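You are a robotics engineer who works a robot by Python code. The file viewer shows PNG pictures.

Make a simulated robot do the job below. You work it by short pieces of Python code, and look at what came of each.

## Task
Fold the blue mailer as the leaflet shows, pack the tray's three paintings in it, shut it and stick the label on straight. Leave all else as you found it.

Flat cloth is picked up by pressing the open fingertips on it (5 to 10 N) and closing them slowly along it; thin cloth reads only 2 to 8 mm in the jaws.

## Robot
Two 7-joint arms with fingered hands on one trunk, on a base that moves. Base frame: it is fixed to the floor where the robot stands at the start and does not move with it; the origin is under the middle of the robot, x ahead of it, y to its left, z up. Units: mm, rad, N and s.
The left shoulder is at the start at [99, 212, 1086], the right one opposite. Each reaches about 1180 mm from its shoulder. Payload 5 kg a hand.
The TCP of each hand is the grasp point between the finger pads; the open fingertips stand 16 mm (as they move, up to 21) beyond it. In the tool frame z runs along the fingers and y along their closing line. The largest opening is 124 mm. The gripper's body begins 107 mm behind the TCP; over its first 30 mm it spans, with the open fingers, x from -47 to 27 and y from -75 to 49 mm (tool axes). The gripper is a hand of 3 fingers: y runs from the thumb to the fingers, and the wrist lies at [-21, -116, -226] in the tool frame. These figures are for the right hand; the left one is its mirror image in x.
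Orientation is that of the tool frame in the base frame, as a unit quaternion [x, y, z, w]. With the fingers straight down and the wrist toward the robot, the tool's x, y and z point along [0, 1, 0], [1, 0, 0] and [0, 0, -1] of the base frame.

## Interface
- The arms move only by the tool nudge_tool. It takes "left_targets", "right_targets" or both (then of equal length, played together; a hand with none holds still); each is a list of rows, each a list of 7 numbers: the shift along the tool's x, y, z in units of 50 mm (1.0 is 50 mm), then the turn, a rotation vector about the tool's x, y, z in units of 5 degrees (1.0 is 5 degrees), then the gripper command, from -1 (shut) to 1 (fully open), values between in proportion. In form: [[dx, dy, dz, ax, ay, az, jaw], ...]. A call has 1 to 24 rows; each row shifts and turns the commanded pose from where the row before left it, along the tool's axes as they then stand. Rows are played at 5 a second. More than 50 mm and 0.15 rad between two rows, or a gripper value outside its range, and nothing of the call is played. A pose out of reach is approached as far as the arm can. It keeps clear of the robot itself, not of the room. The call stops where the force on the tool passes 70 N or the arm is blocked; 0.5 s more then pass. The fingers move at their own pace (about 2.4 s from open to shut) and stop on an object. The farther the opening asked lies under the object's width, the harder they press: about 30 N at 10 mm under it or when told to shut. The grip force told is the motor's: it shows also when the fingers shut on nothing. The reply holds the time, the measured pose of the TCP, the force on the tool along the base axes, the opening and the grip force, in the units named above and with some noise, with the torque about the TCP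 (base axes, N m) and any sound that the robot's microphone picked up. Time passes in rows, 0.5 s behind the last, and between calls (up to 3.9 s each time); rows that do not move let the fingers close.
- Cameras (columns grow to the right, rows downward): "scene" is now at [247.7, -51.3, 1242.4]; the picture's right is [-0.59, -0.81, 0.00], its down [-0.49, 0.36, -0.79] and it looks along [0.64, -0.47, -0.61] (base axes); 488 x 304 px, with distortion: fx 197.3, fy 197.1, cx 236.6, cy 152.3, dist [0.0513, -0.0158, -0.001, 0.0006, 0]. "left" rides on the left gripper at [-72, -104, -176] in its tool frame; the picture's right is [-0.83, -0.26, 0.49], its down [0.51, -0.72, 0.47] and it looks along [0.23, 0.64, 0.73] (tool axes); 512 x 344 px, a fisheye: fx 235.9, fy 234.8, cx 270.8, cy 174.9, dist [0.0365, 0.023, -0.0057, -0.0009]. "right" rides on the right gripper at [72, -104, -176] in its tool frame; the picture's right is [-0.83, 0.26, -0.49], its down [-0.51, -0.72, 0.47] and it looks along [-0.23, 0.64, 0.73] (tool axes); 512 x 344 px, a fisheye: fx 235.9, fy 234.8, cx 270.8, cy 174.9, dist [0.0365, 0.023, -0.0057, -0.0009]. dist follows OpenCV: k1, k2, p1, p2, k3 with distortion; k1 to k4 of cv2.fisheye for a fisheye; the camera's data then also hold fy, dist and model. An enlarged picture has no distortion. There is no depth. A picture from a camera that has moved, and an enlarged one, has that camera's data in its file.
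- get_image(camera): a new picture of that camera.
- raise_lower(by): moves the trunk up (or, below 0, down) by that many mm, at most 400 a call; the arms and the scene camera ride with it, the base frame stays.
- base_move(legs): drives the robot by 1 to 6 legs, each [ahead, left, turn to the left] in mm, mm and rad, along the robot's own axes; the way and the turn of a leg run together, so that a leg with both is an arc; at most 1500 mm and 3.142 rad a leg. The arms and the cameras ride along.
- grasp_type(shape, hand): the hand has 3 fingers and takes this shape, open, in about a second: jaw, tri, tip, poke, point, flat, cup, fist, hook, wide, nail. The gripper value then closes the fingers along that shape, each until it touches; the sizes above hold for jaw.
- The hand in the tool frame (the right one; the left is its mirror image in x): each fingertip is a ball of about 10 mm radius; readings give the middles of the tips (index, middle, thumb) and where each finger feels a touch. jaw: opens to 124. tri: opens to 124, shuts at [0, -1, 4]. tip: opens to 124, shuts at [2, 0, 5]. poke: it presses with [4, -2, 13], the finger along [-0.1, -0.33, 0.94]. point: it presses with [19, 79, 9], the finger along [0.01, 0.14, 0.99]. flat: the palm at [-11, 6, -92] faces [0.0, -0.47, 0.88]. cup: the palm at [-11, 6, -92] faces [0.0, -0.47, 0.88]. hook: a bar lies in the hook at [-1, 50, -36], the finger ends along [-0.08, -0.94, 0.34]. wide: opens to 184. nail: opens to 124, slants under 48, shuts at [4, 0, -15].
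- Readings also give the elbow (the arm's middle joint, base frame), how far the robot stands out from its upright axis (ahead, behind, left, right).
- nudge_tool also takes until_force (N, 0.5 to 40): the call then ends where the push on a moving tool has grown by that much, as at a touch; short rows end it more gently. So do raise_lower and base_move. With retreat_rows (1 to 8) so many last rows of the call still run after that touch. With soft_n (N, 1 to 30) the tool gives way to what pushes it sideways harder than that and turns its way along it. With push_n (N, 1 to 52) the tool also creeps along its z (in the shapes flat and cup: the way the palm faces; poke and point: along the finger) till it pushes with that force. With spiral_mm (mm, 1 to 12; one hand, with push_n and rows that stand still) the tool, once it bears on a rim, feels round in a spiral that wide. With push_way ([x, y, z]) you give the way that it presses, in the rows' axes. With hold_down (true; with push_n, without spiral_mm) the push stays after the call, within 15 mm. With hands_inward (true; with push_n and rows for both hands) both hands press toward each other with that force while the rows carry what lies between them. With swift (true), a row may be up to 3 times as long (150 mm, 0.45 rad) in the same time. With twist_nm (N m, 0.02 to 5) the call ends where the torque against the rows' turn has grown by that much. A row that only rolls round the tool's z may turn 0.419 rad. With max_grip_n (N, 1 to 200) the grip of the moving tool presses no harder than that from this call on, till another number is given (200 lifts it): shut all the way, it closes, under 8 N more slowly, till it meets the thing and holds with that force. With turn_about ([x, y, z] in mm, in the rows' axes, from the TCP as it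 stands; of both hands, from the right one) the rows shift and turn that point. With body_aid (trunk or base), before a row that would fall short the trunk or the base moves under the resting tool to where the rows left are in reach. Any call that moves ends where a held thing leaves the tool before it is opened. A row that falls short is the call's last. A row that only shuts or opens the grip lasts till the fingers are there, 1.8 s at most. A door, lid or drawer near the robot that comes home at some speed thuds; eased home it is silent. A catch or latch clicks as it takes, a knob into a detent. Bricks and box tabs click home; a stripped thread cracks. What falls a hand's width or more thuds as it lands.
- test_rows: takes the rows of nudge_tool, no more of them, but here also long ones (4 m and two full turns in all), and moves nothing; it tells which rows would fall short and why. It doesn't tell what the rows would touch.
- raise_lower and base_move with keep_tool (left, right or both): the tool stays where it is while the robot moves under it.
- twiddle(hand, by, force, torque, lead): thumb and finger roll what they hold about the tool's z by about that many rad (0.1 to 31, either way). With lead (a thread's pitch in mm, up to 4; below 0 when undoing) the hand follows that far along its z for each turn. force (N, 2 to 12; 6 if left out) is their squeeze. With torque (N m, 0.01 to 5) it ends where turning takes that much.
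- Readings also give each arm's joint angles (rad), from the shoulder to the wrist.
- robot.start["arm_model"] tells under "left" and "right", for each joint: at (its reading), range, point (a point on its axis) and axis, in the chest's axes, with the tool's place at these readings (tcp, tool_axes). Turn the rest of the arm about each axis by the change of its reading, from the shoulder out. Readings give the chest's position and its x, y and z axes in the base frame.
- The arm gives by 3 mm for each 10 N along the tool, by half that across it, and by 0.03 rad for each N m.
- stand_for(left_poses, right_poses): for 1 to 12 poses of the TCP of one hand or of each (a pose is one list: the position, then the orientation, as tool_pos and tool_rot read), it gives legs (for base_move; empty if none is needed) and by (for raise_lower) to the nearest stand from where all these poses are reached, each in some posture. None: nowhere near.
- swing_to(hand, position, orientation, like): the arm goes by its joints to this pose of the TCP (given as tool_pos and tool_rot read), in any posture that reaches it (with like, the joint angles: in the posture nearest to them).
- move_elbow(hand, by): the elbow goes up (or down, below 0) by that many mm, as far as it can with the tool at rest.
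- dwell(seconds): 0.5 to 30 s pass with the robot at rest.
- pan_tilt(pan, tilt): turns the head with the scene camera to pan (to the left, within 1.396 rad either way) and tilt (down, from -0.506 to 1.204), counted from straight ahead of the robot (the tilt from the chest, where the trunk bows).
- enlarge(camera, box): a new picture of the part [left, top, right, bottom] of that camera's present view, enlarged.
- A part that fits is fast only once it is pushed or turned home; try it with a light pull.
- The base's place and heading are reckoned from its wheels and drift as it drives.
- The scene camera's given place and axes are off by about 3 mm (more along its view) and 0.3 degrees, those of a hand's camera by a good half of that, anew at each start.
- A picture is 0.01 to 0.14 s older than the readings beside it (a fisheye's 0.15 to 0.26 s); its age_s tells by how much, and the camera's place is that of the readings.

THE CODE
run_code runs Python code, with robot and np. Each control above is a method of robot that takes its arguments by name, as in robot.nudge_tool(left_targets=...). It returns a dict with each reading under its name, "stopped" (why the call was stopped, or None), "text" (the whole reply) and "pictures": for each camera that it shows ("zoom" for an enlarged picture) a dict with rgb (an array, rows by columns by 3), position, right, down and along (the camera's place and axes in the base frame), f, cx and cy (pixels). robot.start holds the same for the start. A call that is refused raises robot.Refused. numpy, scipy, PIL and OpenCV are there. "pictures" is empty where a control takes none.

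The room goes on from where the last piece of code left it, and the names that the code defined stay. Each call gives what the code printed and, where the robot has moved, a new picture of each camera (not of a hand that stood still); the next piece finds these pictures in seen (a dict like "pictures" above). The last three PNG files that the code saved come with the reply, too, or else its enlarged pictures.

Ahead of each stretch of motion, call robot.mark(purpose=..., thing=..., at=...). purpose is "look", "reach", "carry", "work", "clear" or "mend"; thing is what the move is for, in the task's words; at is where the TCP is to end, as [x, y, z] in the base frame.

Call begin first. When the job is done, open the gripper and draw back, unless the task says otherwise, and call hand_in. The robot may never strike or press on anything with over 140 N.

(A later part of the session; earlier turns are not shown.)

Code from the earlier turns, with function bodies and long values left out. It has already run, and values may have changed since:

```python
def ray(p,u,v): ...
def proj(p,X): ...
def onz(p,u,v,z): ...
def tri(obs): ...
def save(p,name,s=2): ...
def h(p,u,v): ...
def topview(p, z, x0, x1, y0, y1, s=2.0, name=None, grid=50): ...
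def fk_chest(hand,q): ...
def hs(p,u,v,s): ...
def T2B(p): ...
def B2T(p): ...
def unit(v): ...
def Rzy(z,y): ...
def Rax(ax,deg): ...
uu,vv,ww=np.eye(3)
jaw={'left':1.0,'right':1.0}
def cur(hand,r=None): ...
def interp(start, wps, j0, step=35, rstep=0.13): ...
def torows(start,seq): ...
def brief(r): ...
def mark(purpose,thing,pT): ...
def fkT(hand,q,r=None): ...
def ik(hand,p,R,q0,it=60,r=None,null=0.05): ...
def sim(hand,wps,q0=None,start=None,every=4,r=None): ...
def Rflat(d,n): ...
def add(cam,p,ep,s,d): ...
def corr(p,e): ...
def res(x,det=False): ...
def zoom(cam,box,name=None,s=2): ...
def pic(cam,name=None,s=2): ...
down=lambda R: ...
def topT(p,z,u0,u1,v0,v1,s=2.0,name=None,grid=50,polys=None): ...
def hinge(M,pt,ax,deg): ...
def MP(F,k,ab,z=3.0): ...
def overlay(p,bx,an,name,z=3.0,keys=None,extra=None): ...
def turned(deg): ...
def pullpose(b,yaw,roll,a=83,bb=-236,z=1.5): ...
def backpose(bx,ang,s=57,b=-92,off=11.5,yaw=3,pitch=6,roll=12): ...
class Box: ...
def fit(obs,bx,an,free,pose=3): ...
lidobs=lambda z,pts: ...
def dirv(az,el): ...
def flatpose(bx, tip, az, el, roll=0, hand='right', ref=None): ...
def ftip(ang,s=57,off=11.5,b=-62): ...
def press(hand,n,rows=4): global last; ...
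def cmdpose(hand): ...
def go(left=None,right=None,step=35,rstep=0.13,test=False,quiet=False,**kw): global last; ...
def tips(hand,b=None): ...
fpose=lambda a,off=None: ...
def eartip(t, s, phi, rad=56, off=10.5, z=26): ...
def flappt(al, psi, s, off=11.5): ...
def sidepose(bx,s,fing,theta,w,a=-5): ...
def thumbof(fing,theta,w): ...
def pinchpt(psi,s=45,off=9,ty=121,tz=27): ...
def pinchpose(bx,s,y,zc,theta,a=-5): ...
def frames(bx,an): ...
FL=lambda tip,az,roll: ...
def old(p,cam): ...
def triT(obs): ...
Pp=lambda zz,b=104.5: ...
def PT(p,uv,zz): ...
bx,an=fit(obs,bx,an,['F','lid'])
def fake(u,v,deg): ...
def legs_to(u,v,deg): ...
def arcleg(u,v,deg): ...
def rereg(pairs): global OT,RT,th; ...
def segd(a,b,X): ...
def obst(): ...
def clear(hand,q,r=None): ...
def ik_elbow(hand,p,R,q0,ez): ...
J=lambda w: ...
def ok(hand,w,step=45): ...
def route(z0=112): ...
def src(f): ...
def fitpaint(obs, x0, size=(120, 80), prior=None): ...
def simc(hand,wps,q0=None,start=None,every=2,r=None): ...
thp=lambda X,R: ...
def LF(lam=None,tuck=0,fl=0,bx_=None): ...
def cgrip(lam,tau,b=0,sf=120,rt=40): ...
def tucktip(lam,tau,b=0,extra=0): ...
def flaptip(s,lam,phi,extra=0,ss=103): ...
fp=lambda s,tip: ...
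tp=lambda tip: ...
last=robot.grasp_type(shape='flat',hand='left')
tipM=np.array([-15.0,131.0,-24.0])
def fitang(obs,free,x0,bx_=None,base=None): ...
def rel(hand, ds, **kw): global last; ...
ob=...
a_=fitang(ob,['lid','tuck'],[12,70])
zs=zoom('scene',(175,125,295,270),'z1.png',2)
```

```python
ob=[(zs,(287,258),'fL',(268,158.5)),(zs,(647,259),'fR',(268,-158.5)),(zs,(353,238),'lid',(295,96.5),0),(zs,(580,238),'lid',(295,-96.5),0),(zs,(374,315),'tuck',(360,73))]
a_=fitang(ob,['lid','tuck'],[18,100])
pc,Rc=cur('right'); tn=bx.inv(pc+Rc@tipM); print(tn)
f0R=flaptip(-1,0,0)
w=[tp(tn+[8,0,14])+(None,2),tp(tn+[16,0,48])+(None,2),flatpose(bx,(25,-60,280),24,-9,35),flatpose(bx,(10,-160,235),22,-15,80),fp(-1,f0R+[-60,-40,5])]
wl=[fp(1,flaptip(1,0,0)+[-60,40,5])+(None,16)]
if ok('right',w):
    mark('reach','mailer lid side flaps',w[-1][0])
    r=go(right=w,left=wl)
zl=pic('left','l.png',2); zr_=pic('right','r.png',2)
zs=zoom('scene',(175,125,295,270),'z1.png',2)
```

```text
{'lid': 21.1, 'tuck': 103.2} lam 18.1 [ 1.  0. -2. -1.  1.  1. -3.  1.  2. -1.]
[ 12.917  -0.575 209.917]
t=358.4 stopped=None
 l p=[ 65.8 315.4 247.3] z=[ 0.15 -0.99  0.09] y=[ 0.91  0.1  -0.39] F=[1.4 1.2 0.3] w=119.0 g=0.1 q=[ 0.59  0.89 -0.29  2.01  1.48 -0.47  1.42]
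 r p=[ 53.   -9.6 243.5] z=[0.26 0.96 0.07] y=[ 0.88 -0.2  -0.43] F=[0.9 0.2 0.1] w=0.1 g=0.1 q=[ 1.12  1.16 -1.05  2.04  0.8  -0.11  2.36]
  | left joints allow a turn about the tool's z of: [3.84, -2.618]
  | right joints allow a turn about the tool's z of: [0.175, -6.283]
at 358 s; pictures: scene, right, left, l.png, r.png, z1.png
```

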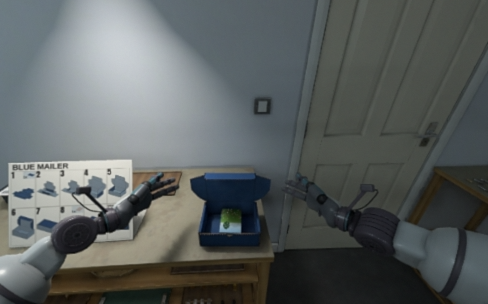

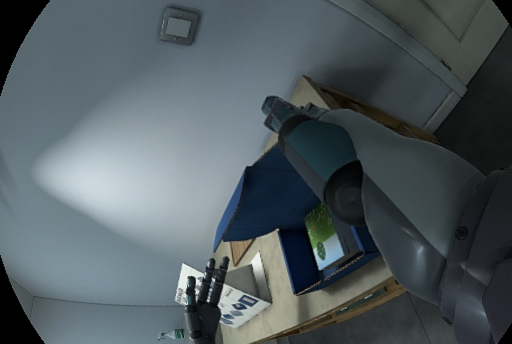

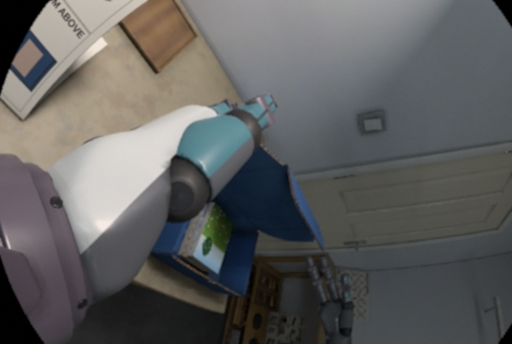

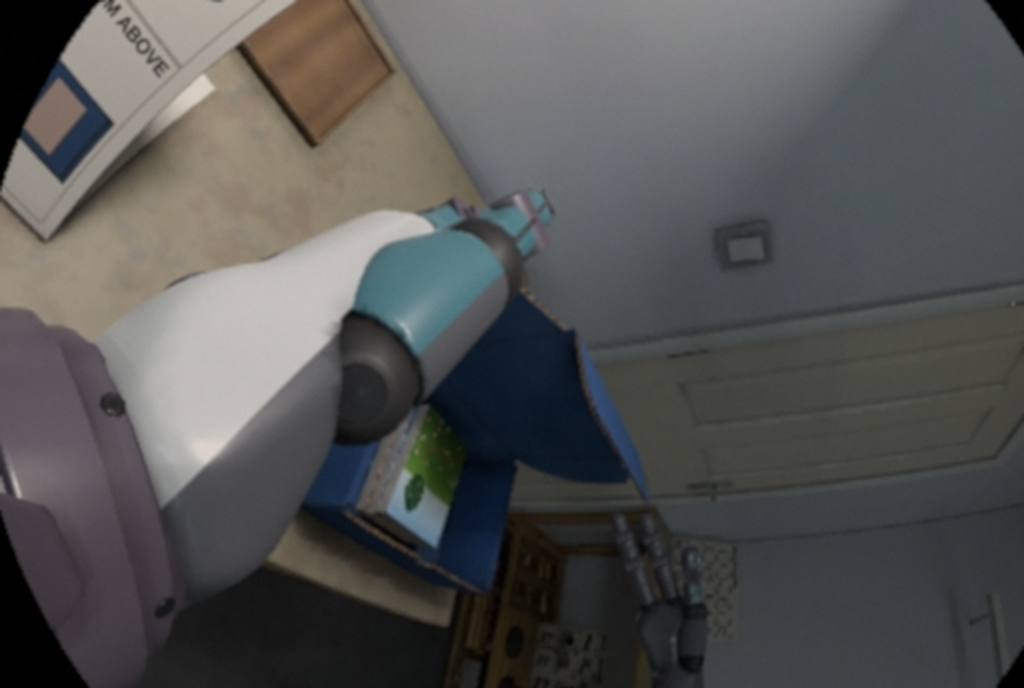

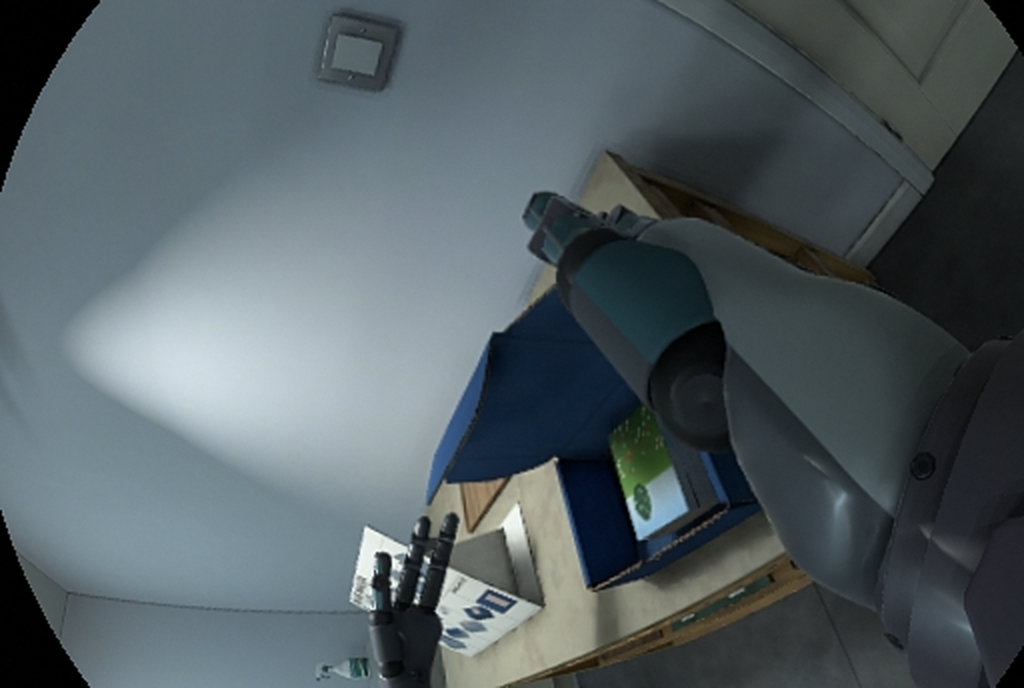

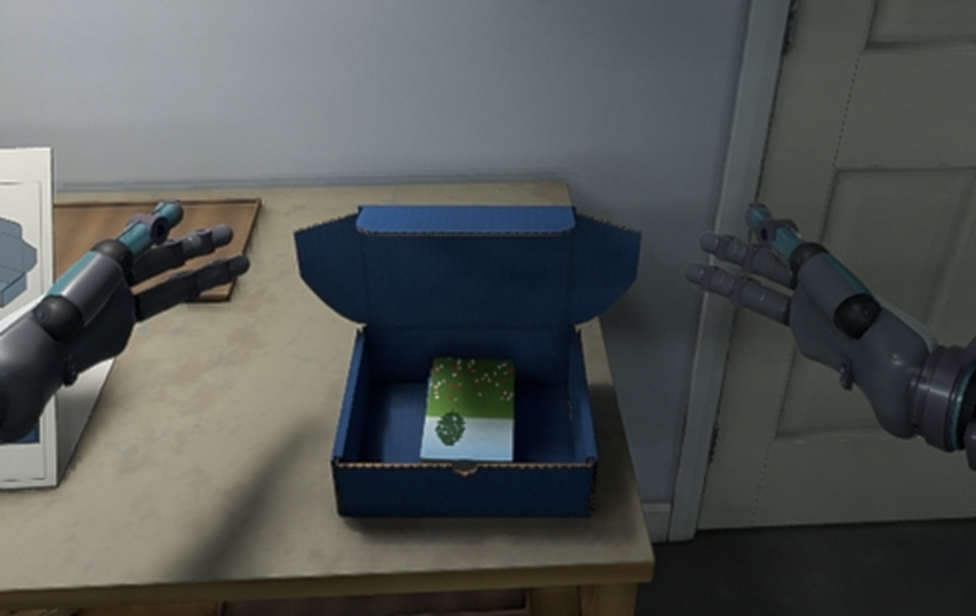

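```python
ob=[(zs,(294,232),'fL',(268,158.5)),(zs,(642,233),'fR',(268,-158.5)),(zs,(359,206),'lid',(295,96.5),0),(zs,(574,206),'lid',(295,-96.5),0),(zs,(373,232),'tuck',(360,73)),(zs,(560,232),'tuck',(360,-73)),(zr_,(494,332),'lid',(295,-96.5),0),(zr_,(428,505),'tuck',(360,80))]
a_=fitang(ob,['lid','tuck'],[3,70]); TUCK0=a_['tuck']; LAM1=a_['B']+a_['lid']-90
SS=108
w={s:[fp(s,flaptip(s,LAM1,0,ss=SS)+[-15,s*20,0]),fp(s,flaptip(s,LAM1,0,extra=5,ss=SS))+(None,2)] for s in (1,-1)}
go(left=w[1],right=w[-1],test=True)
mark('reach','mailer lid side flaps',fp(-1,flaptip(-1,LAM1,0,ss=SS))[0])
r=go(left=w[1],right=w[-1],quiet=True)
w={s:[fp(s,flaptip(s,LAM1,0,extra=-5,ss=SS))+(None,3)] for s in (1,-1)}
r=go(left=w[1],right=w[-1],until_force=2.0)
print(tips('left',bx),tips('right',bx),flaptip(1,LAM1,0,ss=SS))
zs=zoom('scene',(175,135,295,260),'z1.png',2); overlay(zs,bx,a_,'z2.png',keys=['F','fL','fR'])
```

```text
{'lid': 6.6, 'tuck': 69.1} lam 3.6 [-1.  1. -2. -0.  0.  2.  0.  2.  2.  1. -7.  1.  1. -2. -2. -2.]
4 rows: every row is in reach
t=361.0 stopped=None
 l p=[114.5 268.  245.7] z=[ 0.16 -0.98  0.09] y=[ 0.91  0.11 -0.39] F=[0.9 0.  0.7] w=119.0 g=0.0 q=[ 0.74  0.76 -0.39  1.92  1.34 -0.52  1.5 ]
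 r p=[105.5  34.6 247.6] z=[0.25 0.96 0.08] y=[ 0.9  -0.2  -0.39] F=[-0.7  0.   0.1] w=0.1 g=0.1 q=[ 1.2   1.02 -1.08  1.94  0.71 -0.15  2.39]
  | left joints allow a turn about the tool's z of: [0.349, -2.618]
  | right joints allow a turn about the tool's z of: [0.349, -6.283]
[[ 89.6 168.4 211.6]
 [ 90.8 157.9 178.1]
 [ 51.6 193.  259.7]] [[  93.  -166.9  211.9]
 [  94.  -157.7  180.7]
 [  55.7 -191.3  262.1]] [ 93.163 162.552 179.49 ]
at 361 s; pictures: scene, right, left, z1.png, z2.png
```

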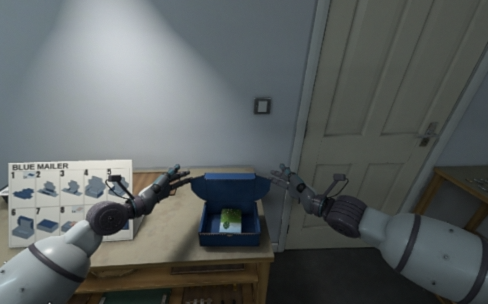

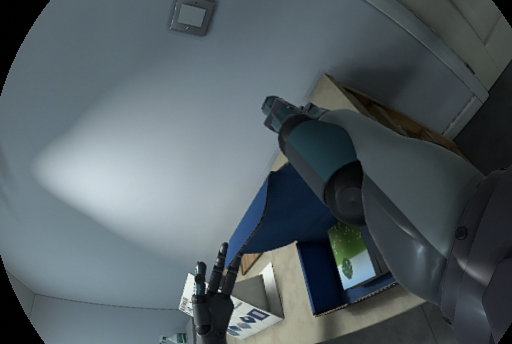

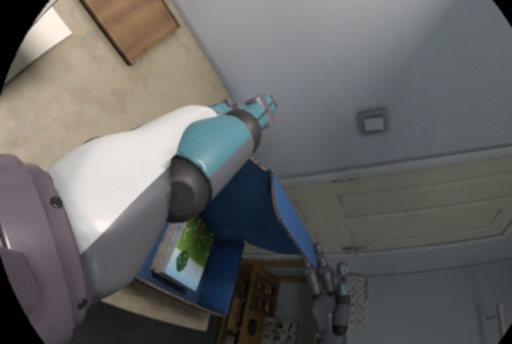

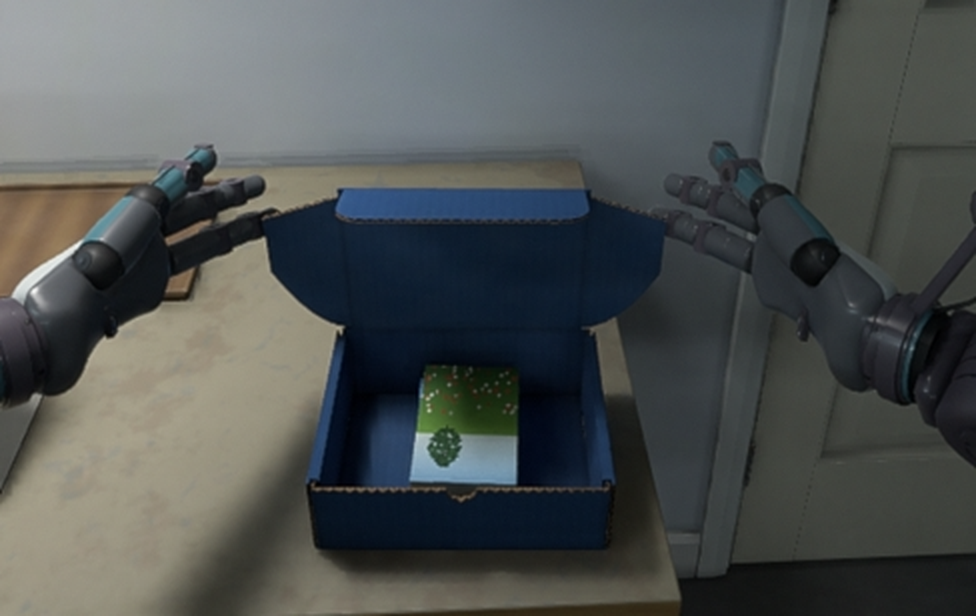

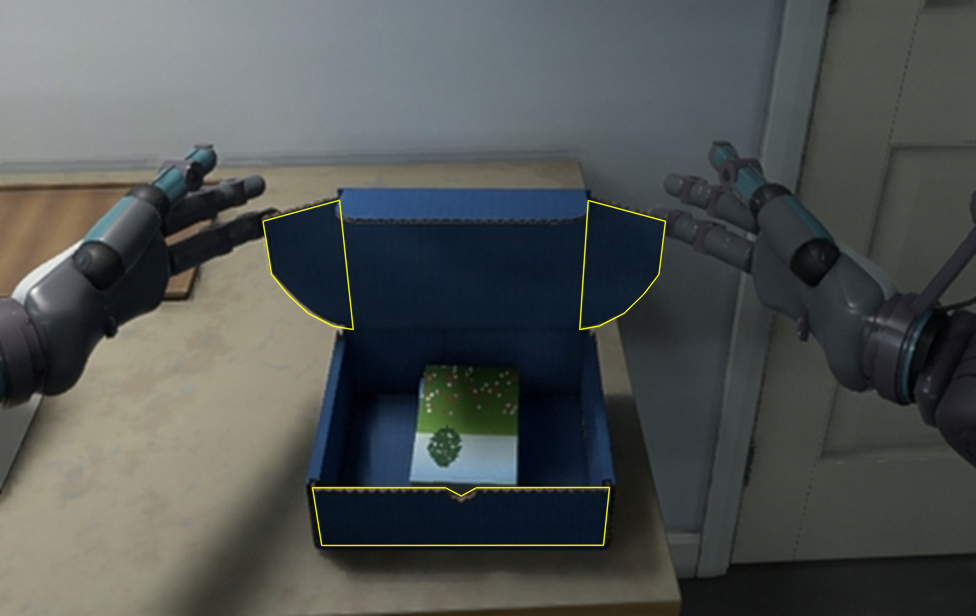

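```python
def rel2(ds,dsR=None,**kw):
    # (da, inward, dz) per row, both hands
    global last
    T={}
    for hd,s,dd in (('left',1,ds),('right',-1,dsR or ds)):
        p,R=cur(hd); T[hd+'_targets']=[[*map(float,R.T@(bx.R@np.array([d[0],-s*d[1],d[2]],float))/50),0,0,0,float(jaw[hd])] for d in dd]
    last=robot.nudge_tool(**T,**kw); brief(last); print(tips('left',bx)[1],tips('right',bx)[1]); return last
mark('work','mailer lid side flaps',fp(-1,flaptip(-1,5,95))[0])
r=rel2([(0,1,-3),(0,3,0),(-2,3,0),(-4,3,-3),(-4,2,-4)],until_force=12)
zs=zoom('scene',(175,135,295,260),'z1.png',2); overlay(zs,bx,a_,'z2.png',keys=['F','fL','fR'])
```

```text
t=362.6 stopped=None
 l p=[103.7 259.4 237.3] z=[ 0.17 -0.98  0.08] y=[ 0.91  0.13 -0.39] F=[-0.1  7.1  3.4] w=119.0 g=0.0 q=[ 0.7   0.75 -0.38  1.95  1.24 -0.51  1.56]
 r p=[ 94.   45.5 237.4] z=[0.26 0.96 0.07] y=[ 0.9  -0.21 -0.39] F=[-0.1 -4.   2.8] w=0.1 g=0.1 q=[ 1.11  0.99 -1.    1.96  0.65 -0.19  2.4 ]
  | left_touch: [-, [15.9, 114.8, -33.1], -]
  | right_touch: [-, [-17.9, 108.9, -37.9], -]
  | left joints allow a turn about the tool's z of: [0.349, -2.618]
  | right joints allow a turn about the tool's z of: [2.618, -6.283]
[ 81.8 153.7 172.4] [  82.5 -150.6  171.3]
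at 363 s; pictures: scene, right, left, z1.png, z2.png
```

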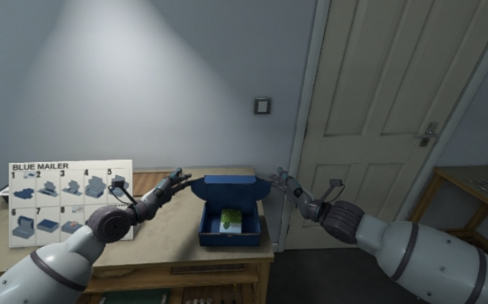

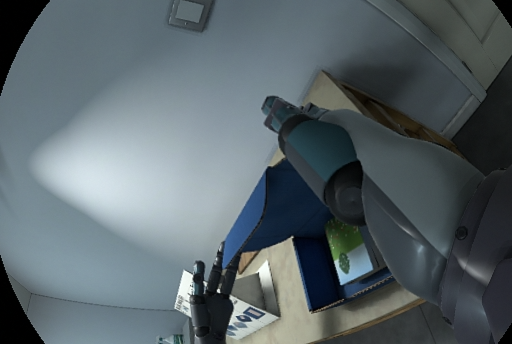

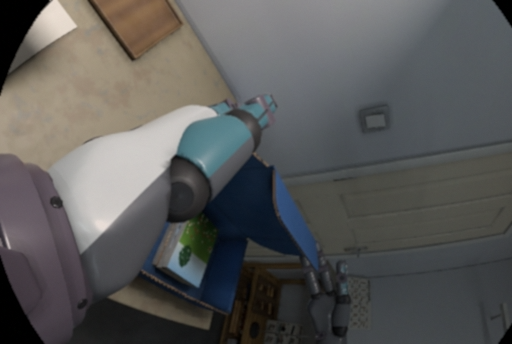

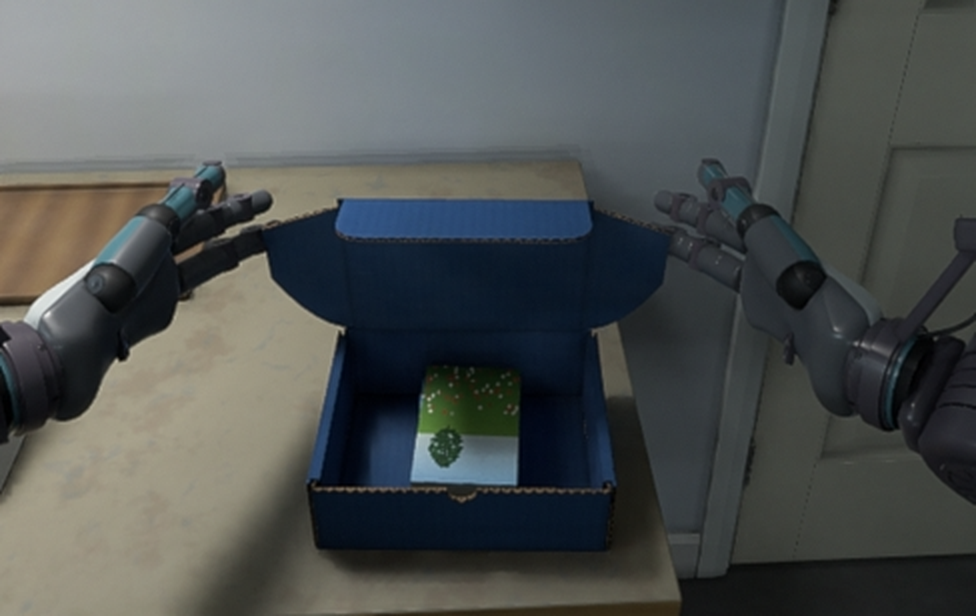

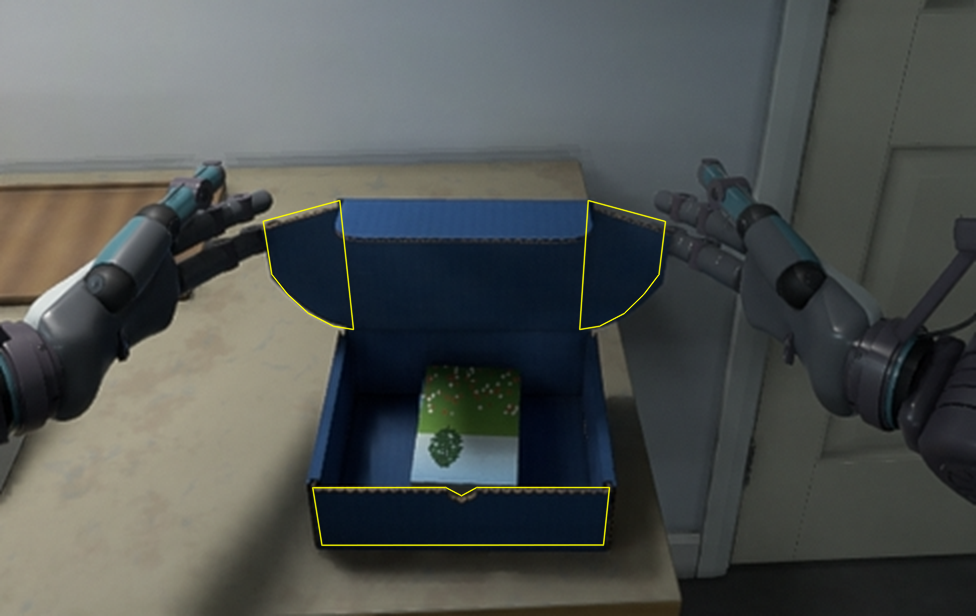

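```python
zs2=zoom('scene',(185,165,277,215),'z2.png',2)
zr_=zoom('right',(170,130,370,330),'z3.png',2)
```

```text
at 363 s; pictures: z2.png, z3.png
```

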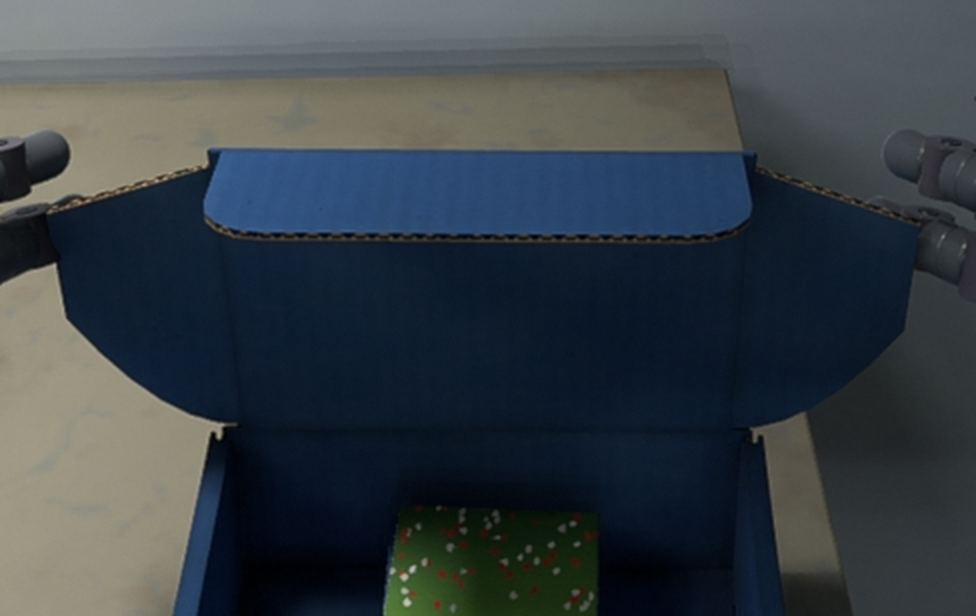

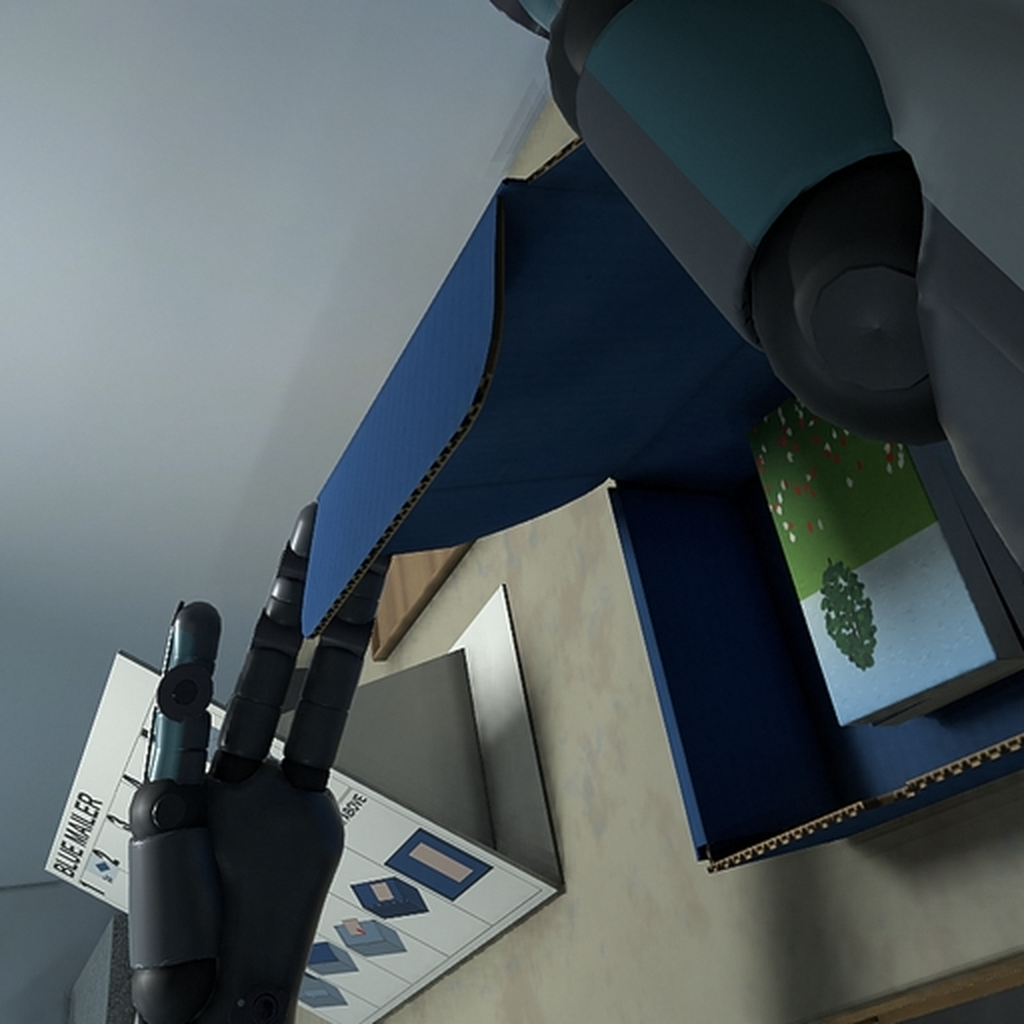

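```python
ob=[(zs2,(47,211),'fL',(268,158.5)),(zs2,(922,221),'fR',(268,-158.5)),(zs2,(67,317),'fL',(212,158.5),3),(zs2,(904,329),'fR',(212,-158.5),3),(zs2,(207,150),'lid',(295,96.5),1),(zs2,(757,153),'lid',(295,-96.5),1),(zs2,(208,166),'lid',(289,96.5)),(zs2,(756,170),'lid',(289,-96.5)),(zs2,(236,425),'lid',(147,94)),(zs2,(738,428),'lid',(147,-94)),
(zs,(315,548),'base',(-78,109),0),(zs,(609,549),'base',(-78,-109),0),(zs,(343,334),'L',(76,179),1.5),(zs,(596,336),'R',(76,-179),1.5)]
b2,a2=fit(ob,bx,dict(a_,fL=0,fR=0),['lid','fL','fR'])
```

```text
box 125.9 149.0 -3.44 [] {'lid': 10.6, 'fL': 1.3, 'fR': 4.0} res [  2.   0.  -4.   1.   2.   1.  -2.  -1.   6.   1.  -6.   1.   6.   1.  -6.   0.  17.   4. -15.   4.   2.   0.  -0.   1.  -3.  -2.   0.  -2.]
at 363 s; pictures: none, as the robot has not moved
```

```python
r=rel2([(-5,1.5,-1),(-5,1.5,-1),(-5,2,-1),(-4,2,0),(-3,2,0)],[(-3,2,-1),(-4,2,-1),(-4,2,-1),(-4,2,0),(-3,2,0)],until_force=8)
zs=zoom('scene',(175,135,295,260),'z1.png',2); overlay(zs,bx,a_,'z1.png',keys=['F'])
zs2=zoom('scene',(185,165,277,215),'z2.png',2)
```

```text
t=364.1 stopped=None
 l p=[ 83.5 249.6 232.7] z=[ 0.17 -0.98  0.08] y=[ 0.91  0.12 -0.39] F=[ 1.   2.8 -0.1] w=119.0 g=0.0 q=[ 0.66  0.74 -0.37  2.01  1.18 -0.51  1.61]
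 r p=[ 77.5  55.7 234. ] z=[0.26 0.96 0.07] y=[ 0.89 -0.22 -0.39] F=[-0.4 -4.   0.4] w=0.1 g=0.2 q=[ 1.03  0.97 -0.93  2.01  0.6  -0.24  2.41]
  | left_touch: [-, [18.6, 106.9, -37.7], -]
  | right_touch: [-, [-19.0, 101.7, -42.5], -]
  | left joints allow a turn about the tool's z of: [0.349, -2.618]
  | right joints allow a turn about the tool's z of: [2.618, -6.283]
[ 58.5 138.6 164.5] [  62.9 -139.1  166.4]
at 364 s; pictures: scene, right, left, z1.png, z2.png
```

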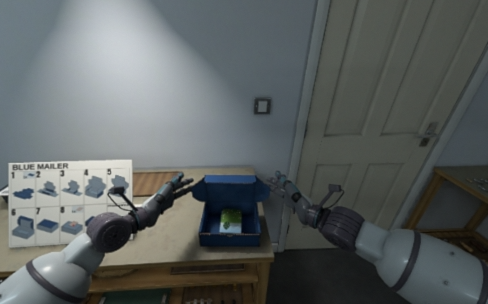

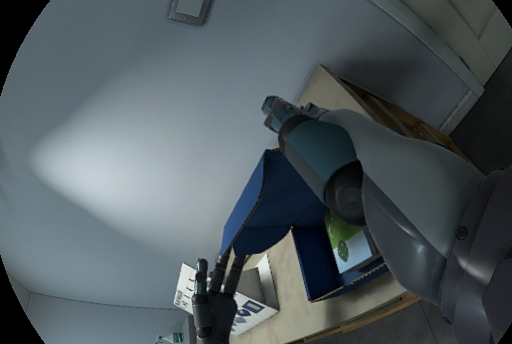

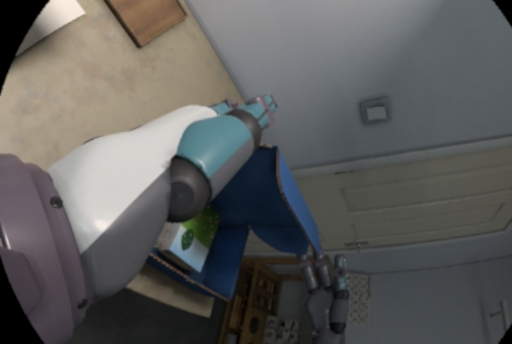

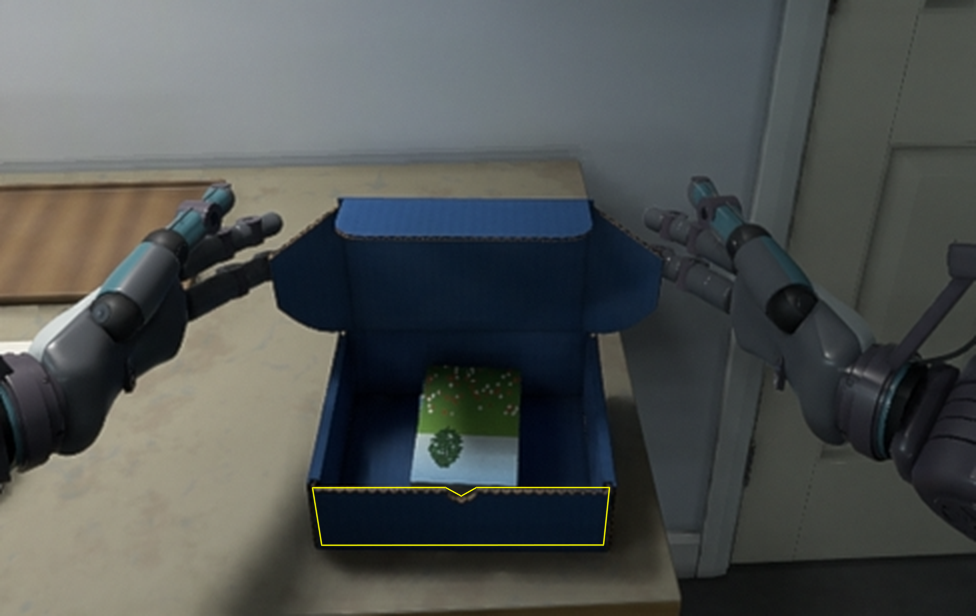

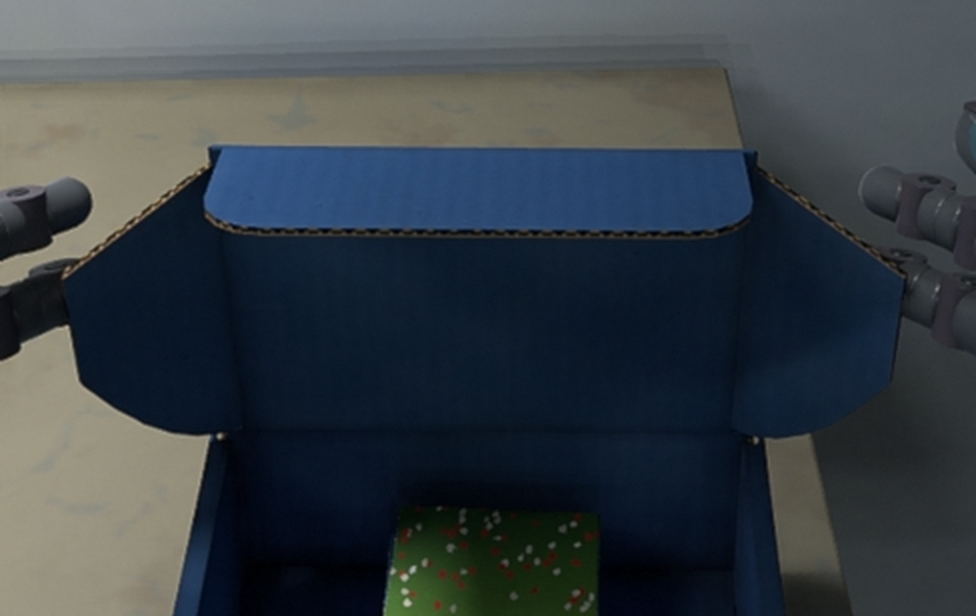

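```python
ob=[(zs2,(63,275),'fL',(268,158.5)),(zs2,(906,276),'fR',(268,-158.5)),(zs2,(81,380),'fL',(212,158.5),3),(zs2,(891,381),'fR',(212,-158.5),3),(zs2,(208,147),'lid',(295,98.5),1),(zs2,(757,151),'lid',(295,-98.5),1),
(zs,(316,548),'base',(-78,109),0),(zs,(610,550),'base',(-78,-109),0)]
b2,a2=fit(ob,b2,dict(a2,fL=30,fR=30),['lid','fL','fR'])
dL=[(-7,5,0),(-7,6,0),(-6,7,0),(-5,7,0),(-4,7,0)]
dR=[(-8,5,0),(-8,6,0),(-7,7,0),(-6,7,0),(-4,7,0)]
r=rel2(dL,dR,until_force=8)
zs=zoom('scene',(175,135,295,260),'z1.png',2); overlay(zs,bx,a_,'z1.png',keys=['F'])
zs2=zoom('scene',(185,165,277,215),'z2.png',2)
```

```text
box 125.8 148.7 -3.65 [] {'lid': 10.3, 'fL': 33.0, 'fR': 29.7} res [-0. -2. -1. -2.  2.  1. -2.  0.  1.  2.  1.  2.  1. -0. -1.  1.]
t=366.8 stopped=None
 l p=[ 50.5 221.4 233.1] z=[ 0.17 -0.98  0.08] y=[ 0.91  0.12 -0.39] F=[ 0.1  3.4 -0.3] w=119.0 g=0.1 q=[ 0.6   0.7  -0.36  2.09  1.03 -0.55  1.72]
 r p=[ 46.7  88.5 233.5] z=[0.26 0.96 0.07] y=[ 0.89 -0.22 -0.39] F=[-0.1 -3.7 -0.2] w=0.1 g=0.0 q=[ 0.91  0.92 -0.83  2.1   0.5  -0.34  2.44]
  | left_touch: [-, [15.8, 130.3, -17.8], -]
  | right_touch: [-, [-18.2, 125.5, -17.1], -]
  | left joints allow a turn about the tool's z of: [6.283, -2.618]
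  | right joints allow a turn about the tool's z of: [2.618, -6.283]
[ 29.7 111.4 165.3] [  30.9 -107.9  167.9]
at 367 s; pictures: scene, right, left, z1.png, z2.png
```

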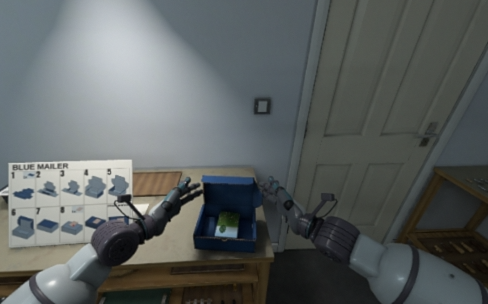

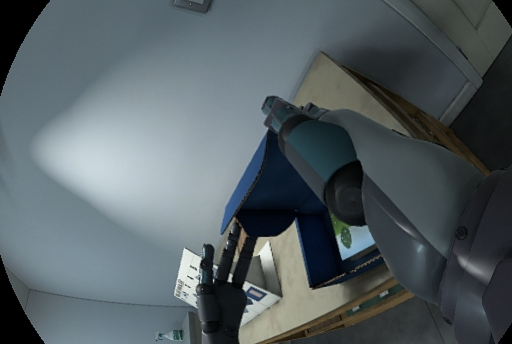

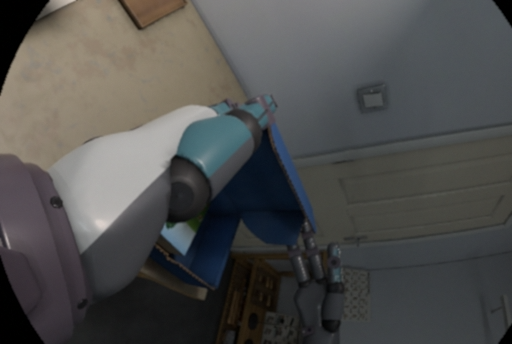

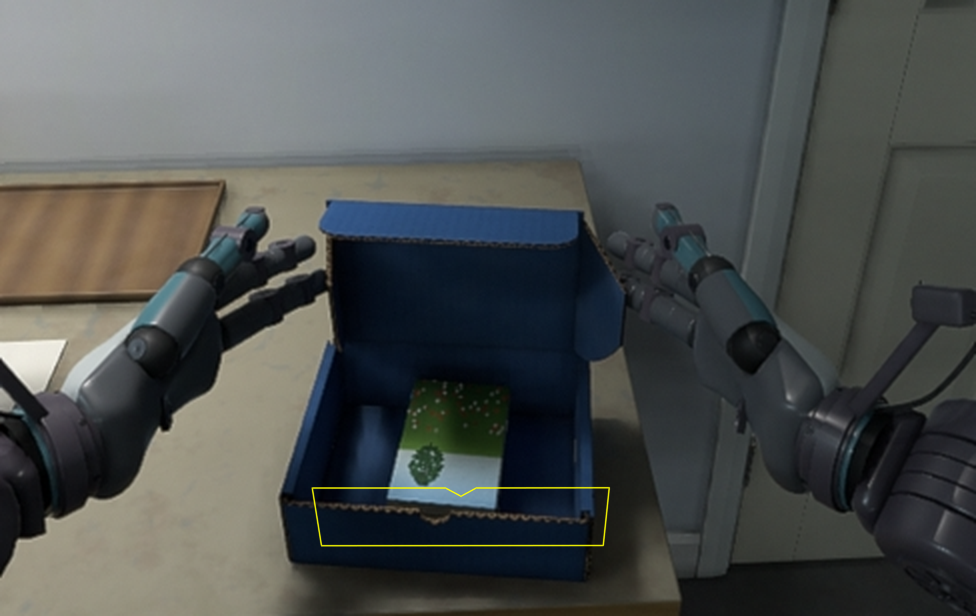

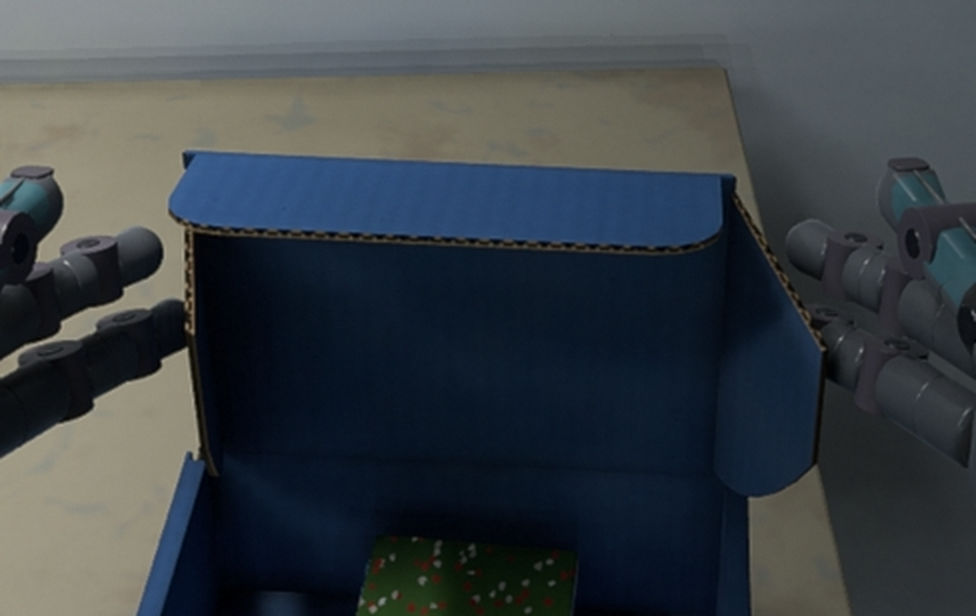

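```python
zr_=zoom('right',(190,110,390,310),'z3.png',2)
ob=[(zs2,(189,332),'fL',(268,158.5)),(zs2,(823,350),'fR',(268,-158.5)),(zs2,(203,445),'fL',(212,158.5)),(zs2,(816,460),'fR',(212,-158.5)),(zs2,(183,152),'lid',(295,98.5),1),(zs2,(735,176),'lid',(295,-98.5),1),
(zs,(290,561),'base',(-78,109),0),(zs,(586,580),'base',(-78,-109),0),(zs,(330,342),'base',(77,106),74),(zs,(281,497),'base',(-79,109),72),(zs,(594,516),'base',(-79,-109),72)]
b2,a2=fit(ob,b2,dict(a2,fL=95,fR=55),['lid','fL','fR'])
F=frames(b2,a2)
for hd,k in (('left','fL'),('right','fR')):
    for X in tips(hd)[:2]:
        x=np.linalg.inv(F[k])@np.r_[X,1]; print(hd,'s %.1f r %.1f off %.1f'%(x[0]-147,abs(x[1])-96.5,x[2]))
overlay(zs,b2,a2,'z1.png',keys=['F','fL','fR','lid','tuck'])
```

```text
box 108.8 162.9 -7.20 [] {'lid': 6.9, 'fL': 98.7, 'fR': 56.7} res [-0. -0.  1. -5.  1.  3. -3.  2.  0.  1.  1.  1.  1.  0.  1.  1.  3. -3. -1. -1. -2. -0.]
left s 130.2 r 32.1 off -18.6
left s 96.2 r 32.8 off -10.1
right s 128.0 r 27.3 off -15.5
right s 97.5 r 24.3 off -5.5
at 367 s; pictures: z3.png, z1.png
```

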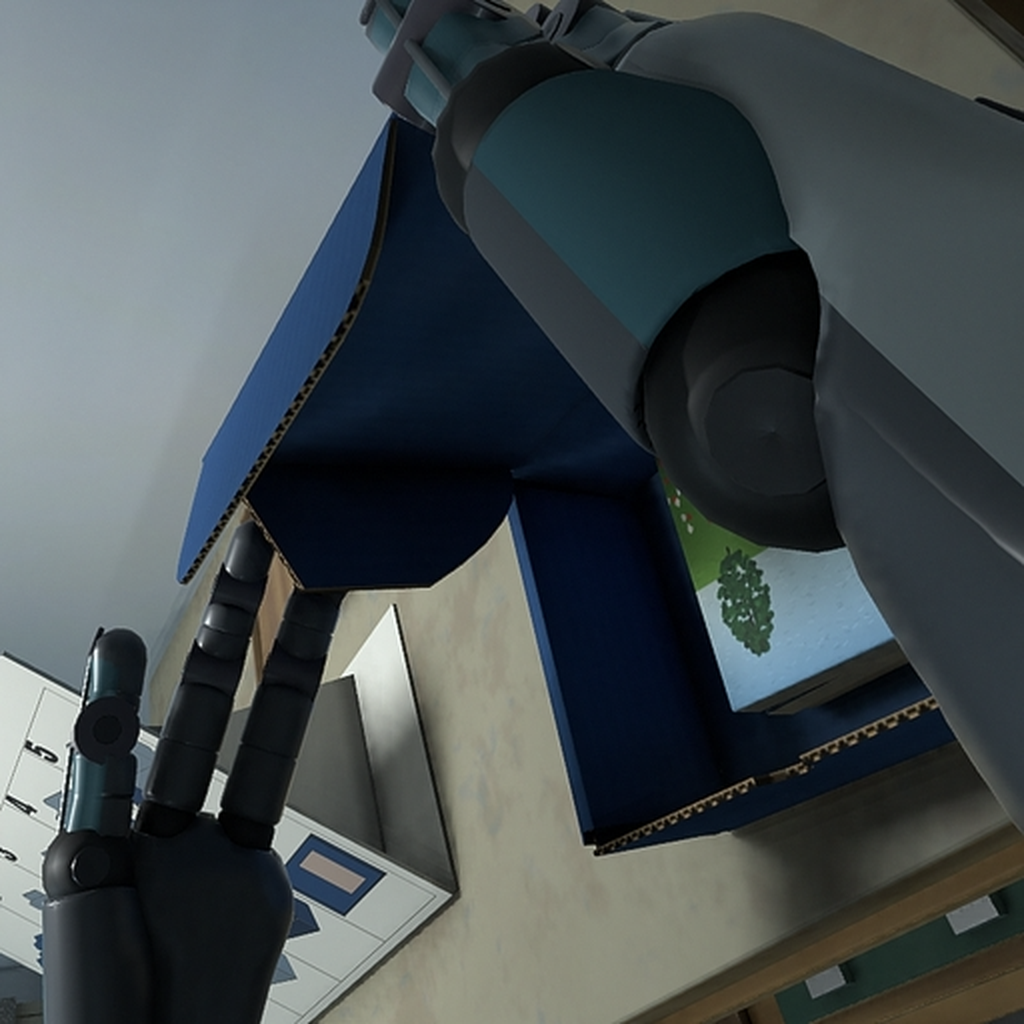

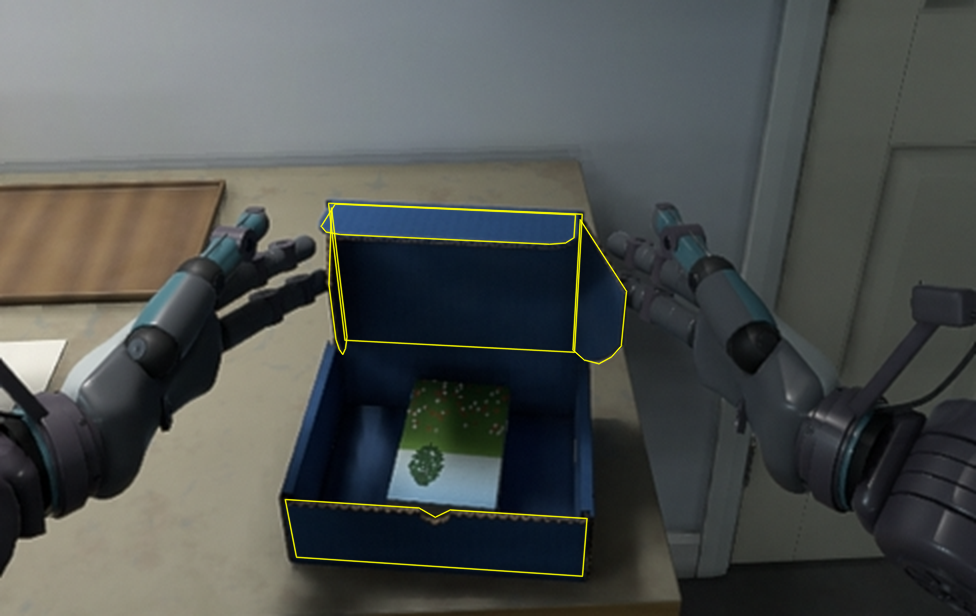

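```python
bx_old=bx; bx=b2; an=dict(a2)
def relrows(hand,steps,about=None):
    # steps: cumulative (dT, Rrel) of the point 'about' (tool frame)
    p,R=cur(hand); t=np.array(about if about is not None else last[hand+'_fingertips'][1]); X=p+R@t
    seq=[(X+np.array(d,float)-(Rr@R)@t,Rr@R,jaw[hand]) for d,Rr in steps]
    return torows((p,R),seq)
def play(L=None,R=None,**kw):
    global last
    T={}
    if L is not None: T['left_targets']=relrows('left',L)
    if R is not None: T['right_targets']=relrows('right',R)
    last=robot.nudge_tool(**T,**kw); brief(last); print(tips('left',bx)[1],tips('right',bx)[1]); return last
I3=np.eye(3)
ftip=lambda lam,phi,s,ss,r_:MP(LF(lam,0,phi),'fL' if s>0 else 'fR',(147+ss,s*(96.5+r_)),-7)
X0=ftip(4,57,-1,97.5,24.3)
ph=[57,58,64,72,80,87]; rot=[-4,-9,-13,-15,-15,-15]; dz=[-3,-5,-6,-6,-6,-6]
Rs=[(ftip(4,f,-1,97.5,24.3)-X0+[0,0,z],Rax(ww,a)) for f,a,z in zip(ph,rot,dz)]
Ls=[(np.array([0,0,z]),I3) for z in dz]
print(np.round([r_[0] for r_ in Rs],1))
print(robot.test_rows(right_targets=relrows('right',Rs))['text'][:100])
r=play(Ls,Rs,until_force=8)
zs=zoom('scene',(175,135,295,260),'z1.png',2); overlay(zs,bx,an,'z1.png',keys=['F'])
zs2=zoom('scene',(185,165,277,215),'z2.png',2)
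```

```text
[[ 0.   0.  -3. ]
 [-0.3  0.3 -5. ]
 [-2.1  2.4 -6.2]
 [-4.1  5.3 -6.3]
 [-5.7  8.6 -6.5]
 [-6.7 11.5 -6.6]]
every row is in reach
right fingertips at the last pose, as now bent (base frame): [[739.0, -584.0, 
t=369.3 stopped=None
 l p=[ 51.6 219.6 227.3] z=[ 0.16 -0.98  0.08] y=[ 0.91  0.12 -0.39] F=[0.2 2.5 0.9] w=119.0 g=0.0 q=[ 0.6   0.7  -0.36  2.08  1.04 -0.53  1.7 ]
 r p=[ 54.6 126.4 228.4] z=[0.5  0.86 0.07] y=[ 0.81 -0.44 -0.39] F=[-0.3 -4.7  2.2] w=0.1 g=0.0 q=[ 0.7   0.61 -0.62  2.18  0.11 -0.69  2.53]
  | left_touch: [-, [15.6, 132.8, -17.8], -]
  | right_touch: [-, [-17.3, 127.7, -20.0], -]
  | left joints allow a turn about the tool's z of: [6.283, -2.618]
  | right joints allow a turn about the tool's z of: [2.793, -6.283]
[ 42.2 101.7 159.3] [  49.  -107.3  160.9]
at 370 s; pictures: scene, right, left, z1.png, z2.png
```

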